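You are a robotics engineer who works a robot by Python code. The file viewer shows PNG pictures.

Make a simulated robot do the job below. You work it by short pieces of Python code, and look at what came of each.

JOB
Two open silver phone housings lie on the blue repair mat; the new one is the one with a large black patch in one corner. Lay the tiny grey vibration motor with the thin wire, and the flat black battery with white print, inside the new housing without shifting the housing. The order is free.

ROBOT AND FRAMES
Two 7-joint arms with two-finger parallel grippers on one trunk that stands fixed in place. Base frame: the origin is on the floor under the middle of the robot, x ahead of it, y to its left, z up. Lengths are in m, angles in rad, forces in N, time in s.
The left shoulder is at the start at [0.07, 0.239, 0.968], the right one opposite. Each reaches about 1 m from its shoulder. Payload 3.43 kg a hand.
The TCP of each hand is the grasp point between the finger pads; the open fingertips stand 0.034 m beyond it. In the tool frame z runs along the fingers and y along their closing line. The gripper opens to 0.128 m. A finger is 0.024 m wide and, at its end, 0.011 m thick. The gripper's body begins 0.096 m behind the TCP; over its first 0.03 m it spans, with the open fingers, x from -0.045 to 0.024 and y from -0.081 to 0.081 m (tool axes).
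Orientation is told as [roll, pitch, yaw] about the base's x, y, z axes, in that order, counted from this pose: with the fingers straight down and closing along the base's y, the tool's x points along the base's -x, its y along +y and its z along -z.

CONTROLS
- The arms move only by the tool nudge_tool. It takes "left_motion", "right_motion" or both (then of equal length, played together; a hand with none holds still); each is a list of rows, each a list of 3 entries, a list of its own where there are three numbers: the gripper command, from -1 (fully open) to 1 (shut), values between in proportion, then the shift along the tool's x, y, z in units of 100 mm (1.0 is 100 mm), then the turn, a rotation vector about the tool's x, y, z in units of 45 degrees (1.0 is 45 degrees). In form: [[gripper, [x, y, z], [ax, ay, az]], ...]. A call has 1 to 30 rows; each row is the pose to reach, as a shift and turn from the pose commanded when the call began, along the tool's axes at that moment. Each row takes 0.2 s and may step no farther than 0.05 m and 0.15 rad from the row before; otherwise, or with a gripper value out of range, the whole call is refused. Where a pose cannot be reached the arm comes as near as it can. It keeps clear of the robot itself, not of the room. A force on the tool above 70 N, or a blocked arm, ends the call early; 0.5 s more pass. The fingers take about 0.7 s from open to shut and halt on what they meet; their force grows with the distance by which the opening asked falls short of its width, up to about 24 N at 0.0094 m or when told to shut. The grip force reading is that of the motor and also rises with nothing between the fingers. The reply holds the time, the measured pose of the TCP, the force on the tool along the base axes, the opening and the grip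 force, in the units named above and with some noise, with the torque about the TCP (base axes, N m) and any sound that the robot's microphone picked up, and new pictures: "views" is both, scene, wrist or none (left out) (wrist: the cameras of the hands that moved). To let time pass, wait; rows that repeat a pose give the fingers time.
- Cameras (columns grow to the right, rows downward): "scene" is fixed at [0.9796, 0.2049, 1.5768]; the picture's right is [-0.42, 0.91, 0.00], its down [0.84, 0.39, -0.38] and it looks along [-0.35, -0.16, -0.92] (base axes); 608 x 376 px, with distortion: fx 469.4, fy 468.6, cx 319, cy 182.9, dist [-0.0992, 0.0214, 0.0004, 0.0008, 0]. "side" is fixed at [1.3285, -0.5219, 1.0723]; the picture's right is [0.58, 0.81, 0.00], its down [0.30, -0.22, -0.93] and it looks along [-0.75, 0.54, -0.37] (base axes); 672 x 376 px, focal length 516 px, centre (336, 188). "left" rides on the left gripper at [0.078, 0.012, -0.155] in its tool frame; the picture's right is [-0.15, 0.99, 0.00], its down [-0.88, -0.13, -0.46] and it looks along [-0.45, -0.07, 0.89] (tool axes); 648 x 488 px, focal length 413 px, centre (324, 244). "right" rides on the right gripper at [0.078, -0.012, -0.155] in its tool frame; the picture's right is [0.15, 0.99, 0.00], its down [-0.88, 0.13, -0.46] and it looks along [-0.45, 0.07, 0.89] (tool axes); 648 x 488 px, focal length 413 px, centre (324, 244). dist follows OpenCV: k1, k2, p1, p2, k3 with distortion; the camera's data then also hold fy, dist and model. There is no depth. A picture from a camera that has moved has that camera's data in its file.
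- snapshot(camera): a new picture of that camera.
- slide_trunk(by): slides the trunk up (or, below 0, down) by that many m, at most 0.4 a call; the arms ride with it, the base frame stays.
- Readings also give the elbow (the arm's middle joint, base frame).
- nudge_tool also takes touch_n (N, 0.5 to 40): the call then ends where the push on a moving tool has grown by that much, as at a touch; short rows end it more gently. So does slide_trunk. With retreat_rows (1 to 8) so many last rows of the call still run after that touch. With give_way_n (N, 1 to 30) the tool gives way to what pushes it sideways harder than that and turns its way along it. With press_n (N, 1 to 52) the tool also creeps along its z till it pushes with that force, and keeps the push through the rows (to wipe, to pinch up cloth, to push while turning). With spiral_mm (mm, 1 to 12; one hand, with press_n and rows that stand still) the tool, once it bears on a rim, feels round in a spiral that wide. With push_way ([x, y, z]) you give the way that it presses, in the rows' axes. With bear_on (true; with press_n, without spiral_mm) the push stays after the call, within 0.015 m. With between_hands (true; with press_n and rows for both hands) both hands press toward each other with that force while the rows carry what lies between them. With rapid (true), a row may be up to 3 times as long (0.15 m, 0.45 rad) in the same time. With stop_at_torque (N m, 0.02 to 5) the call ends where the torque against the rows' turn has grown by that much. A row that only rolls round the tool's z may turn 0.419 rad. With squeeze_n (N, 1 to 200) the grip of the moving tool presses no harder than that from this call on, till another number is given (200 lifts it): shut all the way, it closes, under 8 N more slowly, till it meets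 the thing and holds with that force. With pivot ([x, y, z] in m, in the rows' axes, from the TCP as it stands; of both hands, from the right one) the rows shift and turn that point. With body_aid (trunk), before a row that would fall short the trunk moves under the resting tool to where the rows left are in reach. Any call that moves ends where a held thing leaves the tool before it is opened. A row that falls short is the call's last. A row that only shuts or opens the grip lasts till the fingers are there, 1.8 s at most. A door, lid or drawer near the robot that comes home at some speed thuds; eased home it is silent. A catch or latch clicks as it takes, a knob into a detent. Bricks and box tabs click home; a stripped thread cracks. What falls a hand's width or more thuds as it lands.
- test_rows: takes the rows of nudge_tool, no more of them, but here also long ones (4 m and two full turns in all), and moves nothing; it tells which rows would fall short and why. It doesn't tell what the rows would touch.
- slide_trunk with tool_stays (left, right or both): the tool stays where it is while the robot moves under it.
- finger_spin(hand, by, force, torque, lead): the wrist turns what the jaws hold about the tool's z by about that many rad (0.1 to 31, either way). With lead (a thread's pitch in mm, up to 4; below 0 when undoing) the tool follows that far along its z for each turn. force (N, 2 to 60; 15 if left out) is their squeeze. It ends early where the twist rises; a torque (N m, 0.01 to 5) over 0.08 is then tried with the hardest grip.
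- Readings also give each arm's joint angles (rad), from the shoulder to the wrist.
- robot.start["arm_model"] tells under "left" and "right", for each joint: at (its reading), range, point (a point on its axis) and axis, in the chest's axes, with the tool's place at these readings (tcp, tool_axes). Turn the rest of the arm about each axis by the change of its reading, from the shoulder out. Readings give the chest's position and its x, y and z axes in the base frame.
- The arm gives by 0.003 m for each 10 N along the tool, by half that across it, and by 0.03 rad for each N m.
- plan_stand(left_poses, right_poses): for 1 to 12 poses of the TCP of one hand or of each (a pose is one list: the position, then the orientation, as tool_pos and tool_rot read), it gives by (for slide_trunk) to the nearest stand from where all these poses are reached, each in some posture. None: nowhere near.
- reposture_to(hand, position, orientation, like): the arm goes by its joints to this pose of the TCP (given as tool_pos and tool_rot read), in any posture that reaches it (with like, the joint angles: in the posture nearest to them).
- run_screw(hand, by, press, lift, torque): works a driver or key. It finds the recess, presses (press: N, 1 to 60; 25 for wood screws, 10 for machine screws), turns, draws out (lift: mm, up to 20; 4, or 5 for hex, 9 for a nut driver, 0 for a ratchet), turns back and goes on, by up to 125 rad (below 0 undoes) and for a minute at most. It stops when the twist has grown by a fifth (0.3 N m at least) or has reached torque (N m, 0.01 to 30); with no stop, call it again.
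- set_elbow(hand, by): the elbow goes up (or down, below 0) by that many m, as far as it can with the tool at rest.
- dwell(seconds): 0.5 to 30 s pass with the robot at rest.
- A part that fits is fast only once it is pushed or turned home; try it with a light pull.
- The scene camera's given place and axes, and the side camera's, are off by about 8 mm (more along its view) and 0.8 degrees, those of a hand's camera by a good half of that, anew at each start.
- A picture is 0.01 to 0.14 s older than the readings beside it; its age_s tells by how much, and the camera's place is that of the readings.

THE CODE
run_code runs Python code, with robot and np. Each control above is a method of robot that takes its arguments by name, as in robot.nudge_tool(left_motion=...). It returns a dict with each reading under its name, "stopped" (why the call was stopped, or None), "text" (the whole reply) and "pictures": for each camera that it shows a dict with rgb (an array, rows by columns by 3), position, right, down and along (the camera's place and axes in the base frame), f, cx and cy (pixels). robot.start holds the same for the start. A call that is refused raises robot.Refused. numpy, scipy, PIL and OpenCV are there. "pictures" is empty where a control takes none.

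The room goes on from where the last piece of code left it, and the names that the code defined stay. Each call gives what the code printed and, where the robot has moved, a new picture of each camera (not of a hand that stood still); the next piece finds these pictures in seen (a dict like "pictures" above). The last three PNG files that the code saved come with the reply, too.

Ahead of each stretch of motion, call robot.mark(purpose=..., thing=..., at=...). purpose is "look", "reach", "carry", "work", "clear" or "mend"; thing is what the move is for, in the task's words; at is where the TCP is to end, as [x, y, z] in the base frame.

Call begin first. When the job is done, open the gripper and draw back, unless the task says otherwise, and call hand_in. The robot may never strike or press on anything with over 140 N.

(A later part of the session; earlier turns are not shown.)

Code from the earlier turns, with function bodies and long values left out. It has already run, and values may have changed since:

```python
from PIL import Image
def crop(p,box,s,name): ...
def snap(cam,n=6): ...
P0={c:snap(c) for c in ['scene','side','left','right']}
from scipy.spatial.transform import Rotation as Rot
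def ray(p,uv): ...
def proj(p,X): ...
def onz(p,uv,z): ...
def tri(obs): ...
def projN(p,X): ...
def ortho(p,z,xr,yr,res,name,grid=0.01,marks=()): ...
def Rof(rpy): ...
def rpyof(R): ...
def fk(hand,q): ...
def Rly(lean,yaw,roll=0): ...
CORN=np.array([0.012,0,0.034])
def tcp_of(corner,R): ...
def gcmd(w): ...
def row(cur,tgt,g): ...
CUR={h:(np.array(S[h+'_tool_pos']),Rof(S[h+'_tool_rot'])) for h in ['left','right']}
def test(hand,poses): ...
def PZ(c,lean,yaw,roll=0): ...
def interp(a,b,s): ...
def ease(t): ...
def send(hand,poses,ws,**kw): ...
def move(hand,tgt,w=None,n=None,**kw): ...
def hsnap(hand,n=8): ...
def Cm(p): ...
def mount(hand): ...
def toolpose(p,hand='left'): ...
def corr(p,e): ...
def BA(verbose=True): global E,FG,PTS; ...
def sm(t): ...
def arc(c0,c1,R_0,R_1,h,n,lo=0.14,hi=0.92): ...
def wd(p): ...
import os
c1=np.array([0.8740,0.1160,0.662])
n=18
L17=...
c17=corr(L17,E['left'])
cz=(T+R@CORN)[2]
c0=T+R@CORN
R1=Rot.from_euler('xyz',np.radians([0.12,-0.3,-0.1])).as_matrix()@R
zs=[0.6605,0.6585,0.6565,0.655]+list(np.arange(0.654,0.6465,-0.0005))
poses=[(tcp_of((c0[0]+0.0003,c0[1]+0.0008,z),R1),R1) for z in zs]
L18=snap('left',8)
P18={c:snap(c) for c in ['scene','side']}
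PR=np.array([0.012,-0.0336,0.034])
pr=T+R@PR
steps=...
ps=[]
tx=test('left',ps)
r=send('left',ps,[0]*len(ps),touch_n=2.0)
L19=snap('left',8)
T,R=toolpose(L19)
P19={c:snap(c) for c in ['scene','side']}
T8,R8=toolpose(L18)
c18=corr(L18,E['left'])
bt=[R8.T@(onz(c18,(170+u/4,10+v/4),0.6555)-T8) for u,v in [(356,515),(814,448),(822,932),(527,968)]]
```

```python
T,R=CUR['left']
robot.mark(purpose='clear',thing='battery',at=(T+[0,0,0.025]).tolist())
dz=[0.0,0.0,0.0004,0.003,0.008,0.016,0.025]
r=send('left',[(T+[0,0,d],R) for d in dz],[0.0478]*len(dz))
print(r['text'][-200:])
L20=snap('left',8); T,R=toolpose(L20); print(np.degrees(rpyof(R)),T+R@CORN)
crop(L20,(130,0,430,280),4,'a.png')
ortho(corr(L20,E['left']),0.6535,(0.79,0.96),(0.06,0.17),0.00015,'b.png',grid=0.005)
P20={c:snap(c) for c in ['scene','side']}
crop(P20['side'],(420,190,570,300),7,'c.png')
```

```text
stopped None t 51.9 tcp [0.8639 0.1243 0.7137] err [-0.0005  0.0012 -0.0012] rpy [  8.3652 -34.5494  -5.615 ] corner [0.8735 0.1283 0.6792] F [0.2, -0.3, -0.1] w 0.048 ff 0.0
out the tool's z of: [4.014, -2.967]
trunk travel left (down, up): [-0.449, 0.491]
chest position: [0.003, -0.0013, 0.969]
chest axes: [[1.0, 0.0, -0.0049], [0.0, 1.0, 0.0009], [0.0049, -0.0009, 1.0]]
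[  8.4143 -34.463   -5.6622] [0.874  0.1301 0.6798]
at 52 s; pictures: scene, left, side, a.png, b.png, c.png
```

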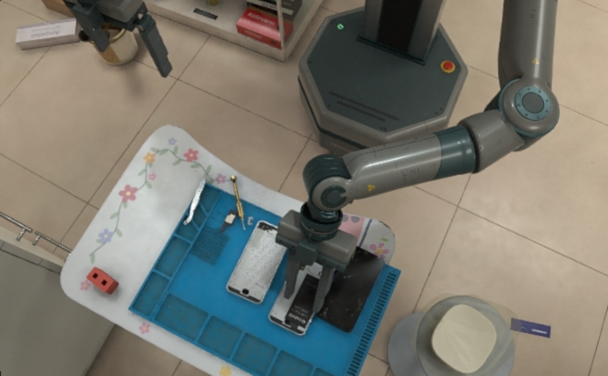

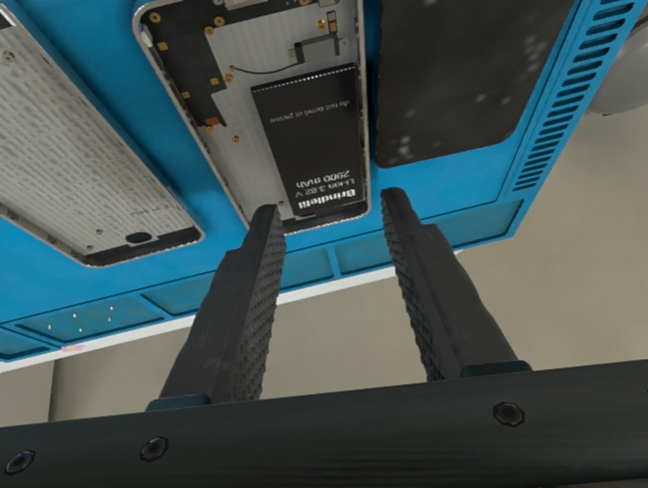

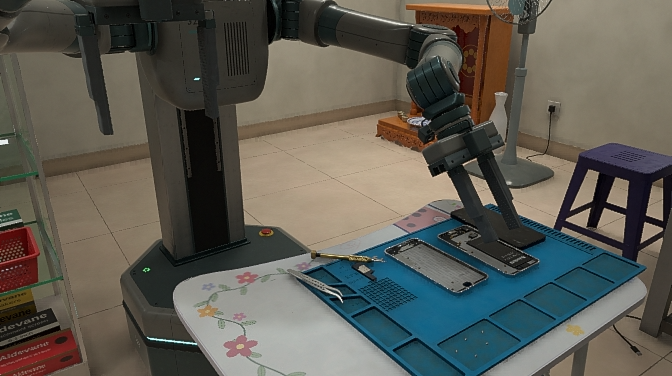

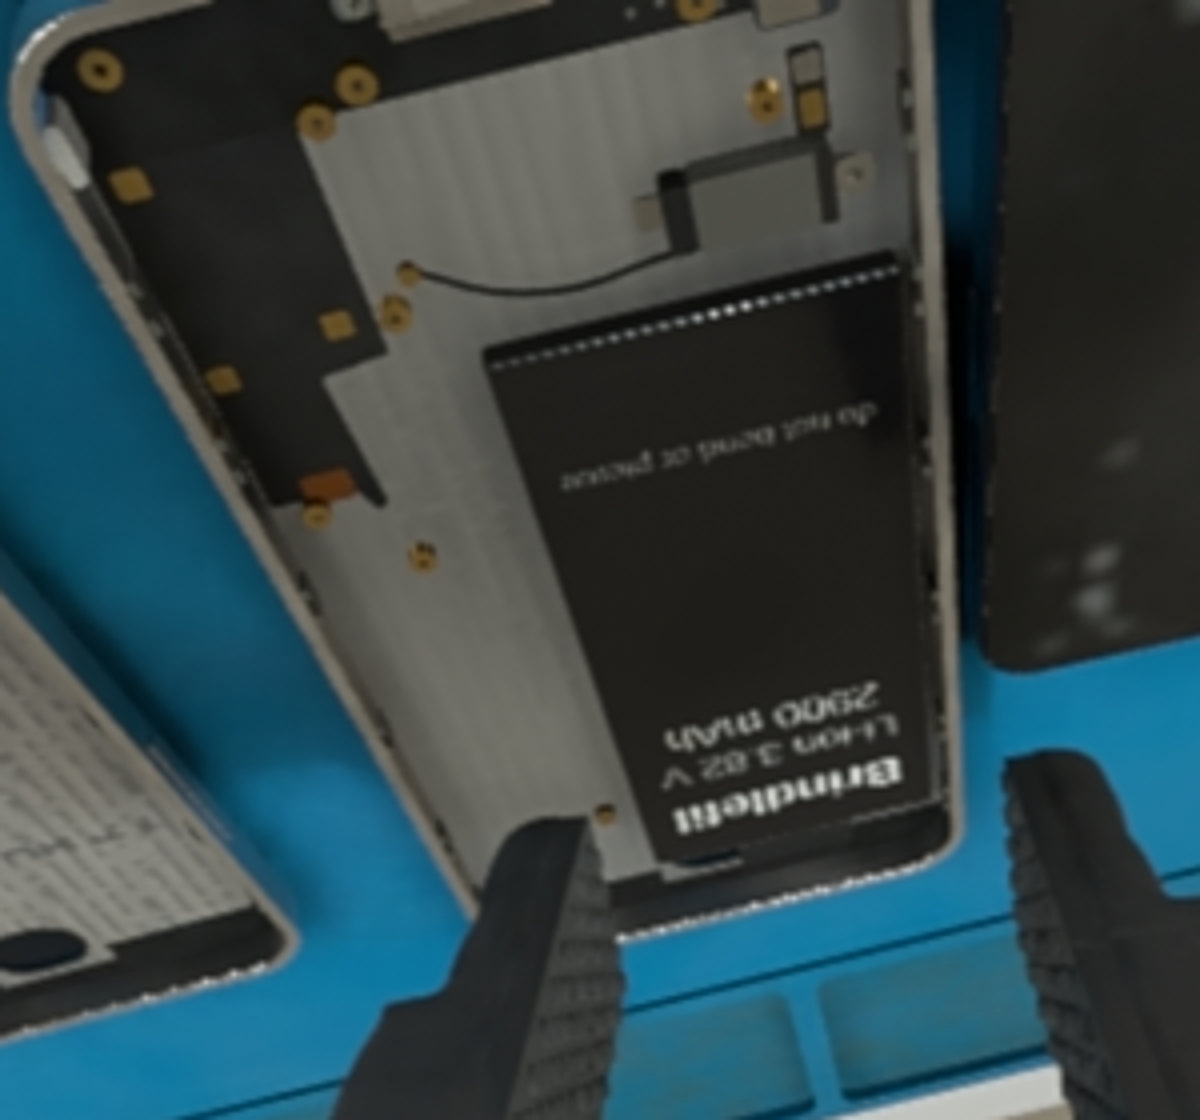

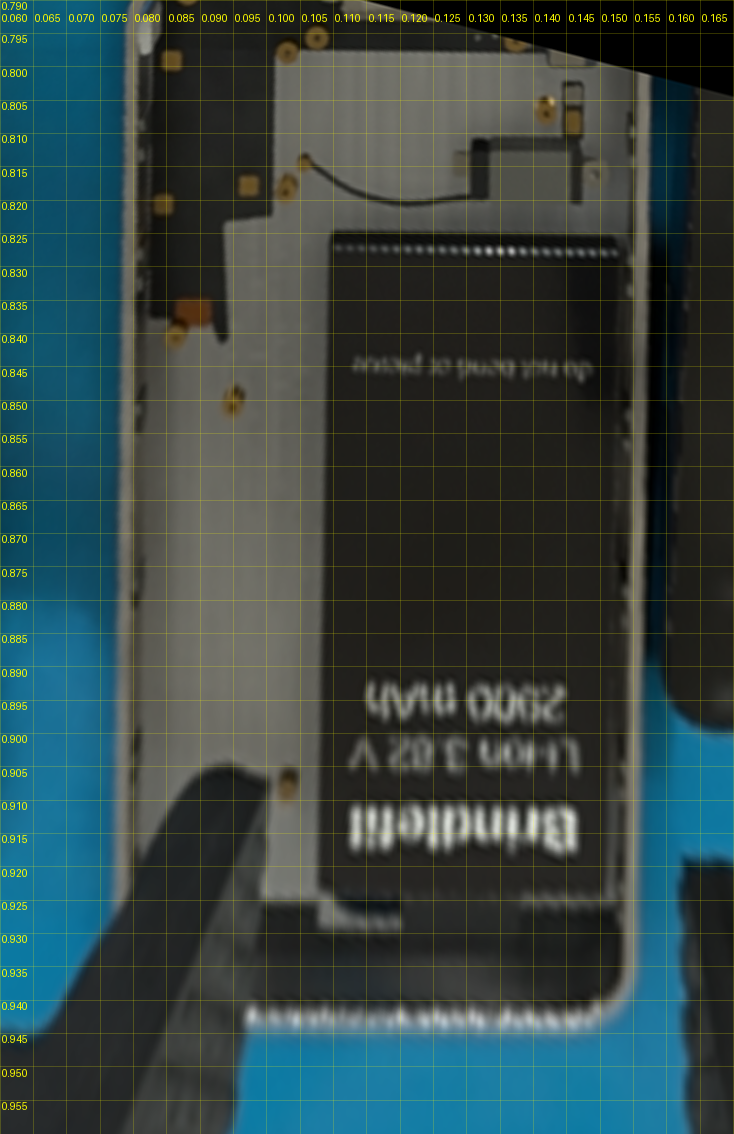

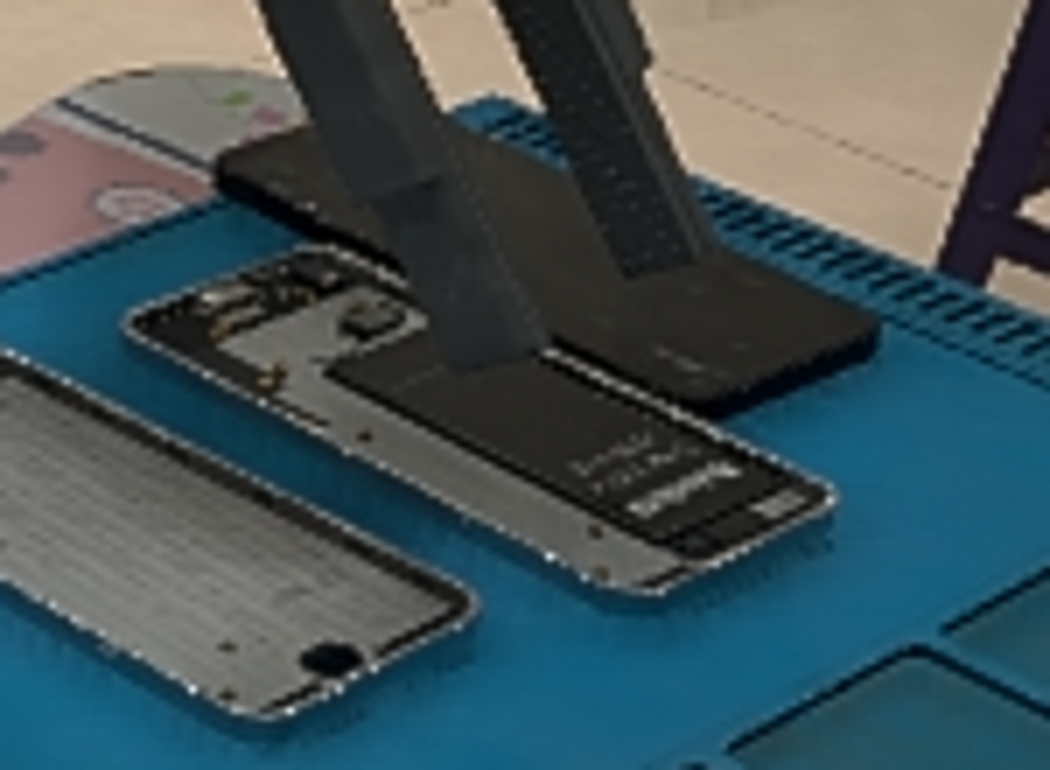

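```python
tgt=PZ((0.745,0.22,0.82),22,0)
print(test('left',[tgt]))
robot.mark(purpose='clear',thing='new housing',at=tgt[0].tolist())
r=move('left',tgt,w=0.128,n=9)
PE={c:snap(c,8) for c in ['scene','side']}
ims=[]
for p in [P0['scene'],PE['scene']]:
    ortho(corr(p,E['scene']),0.654,(0.75,0.97),(-0.04,0.18),0.00035,'t.png',grid=0.02); ims.append(np.array(Image.open('t.png')))
os.remove('t.png')
Image.fromarray(np.hstack(ims)).save('a.png')
crop(PE['side'],(420,190,570,300),7,'b.png')
d=np.clip(128+2*(PE['scene']['rgb'].astype(int)-P0['scene']['rgb']),0,255).astype(np.uint8)
crop(d,(60,150,420,376),3,'c.png')
```

```text
every row is in reach
stopped None t 54.2 tcp [0.743 0.222 0.854] err [-0.0004  0.002  -0.002 ] rpy [  0.1719 -22.2881  -0.3438] corner [0.7448 0.2221 0.818 ] F [0.4, -0.1, -0.4] w 0.1277 ff 0.1
at 54 s; pictures: scene, left, side, a.png, b.png, c.png
```

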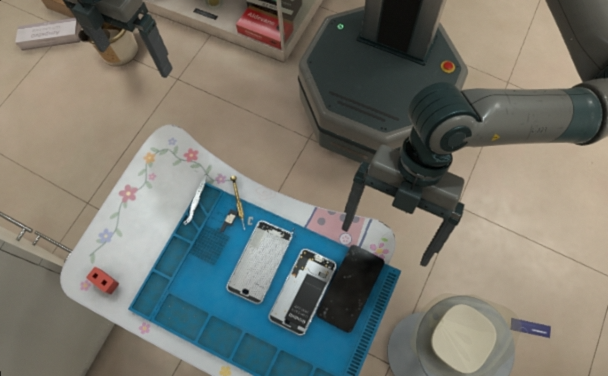

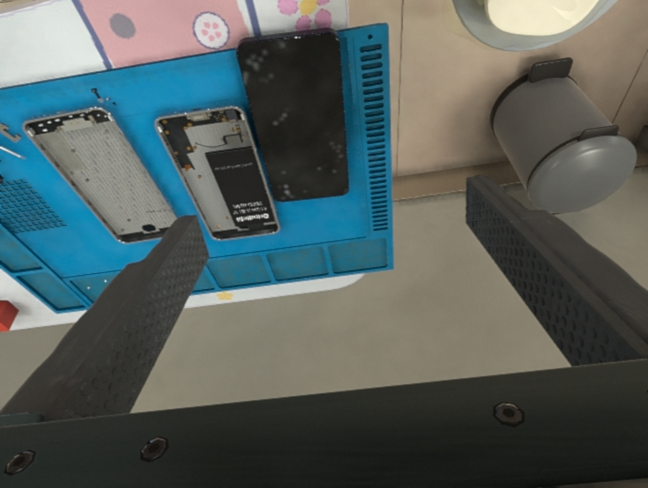

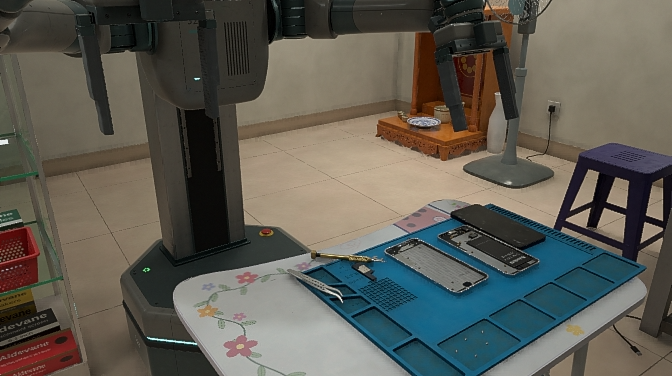

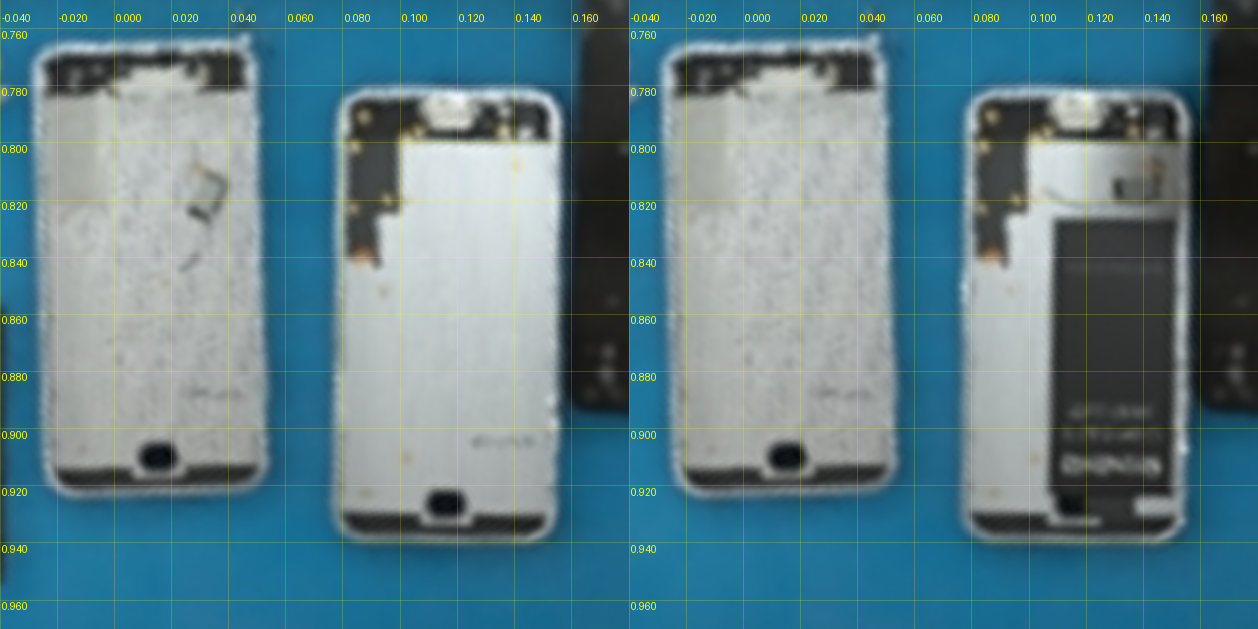

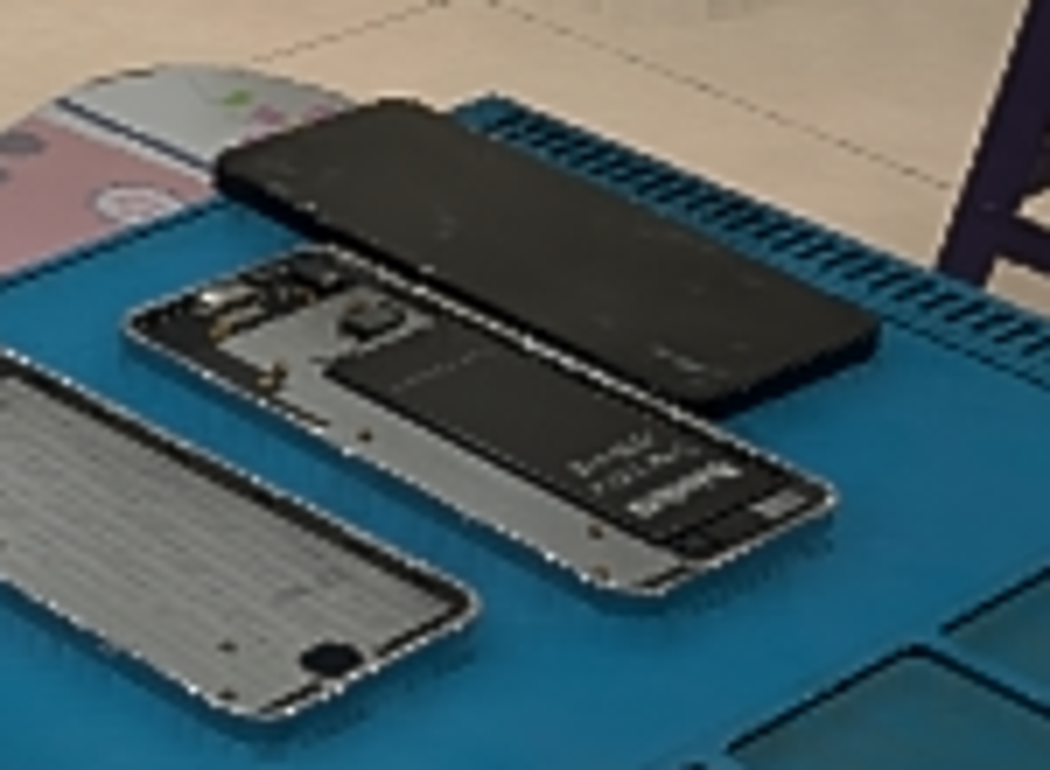

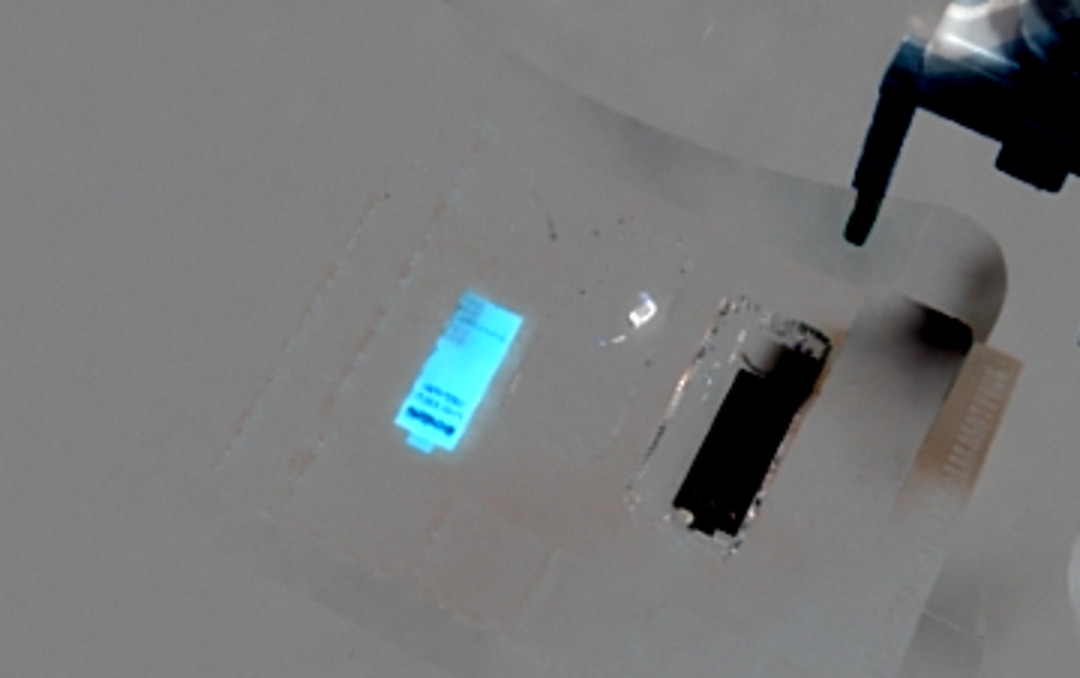

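Request:
hand_in()

```text
Handed in.
```

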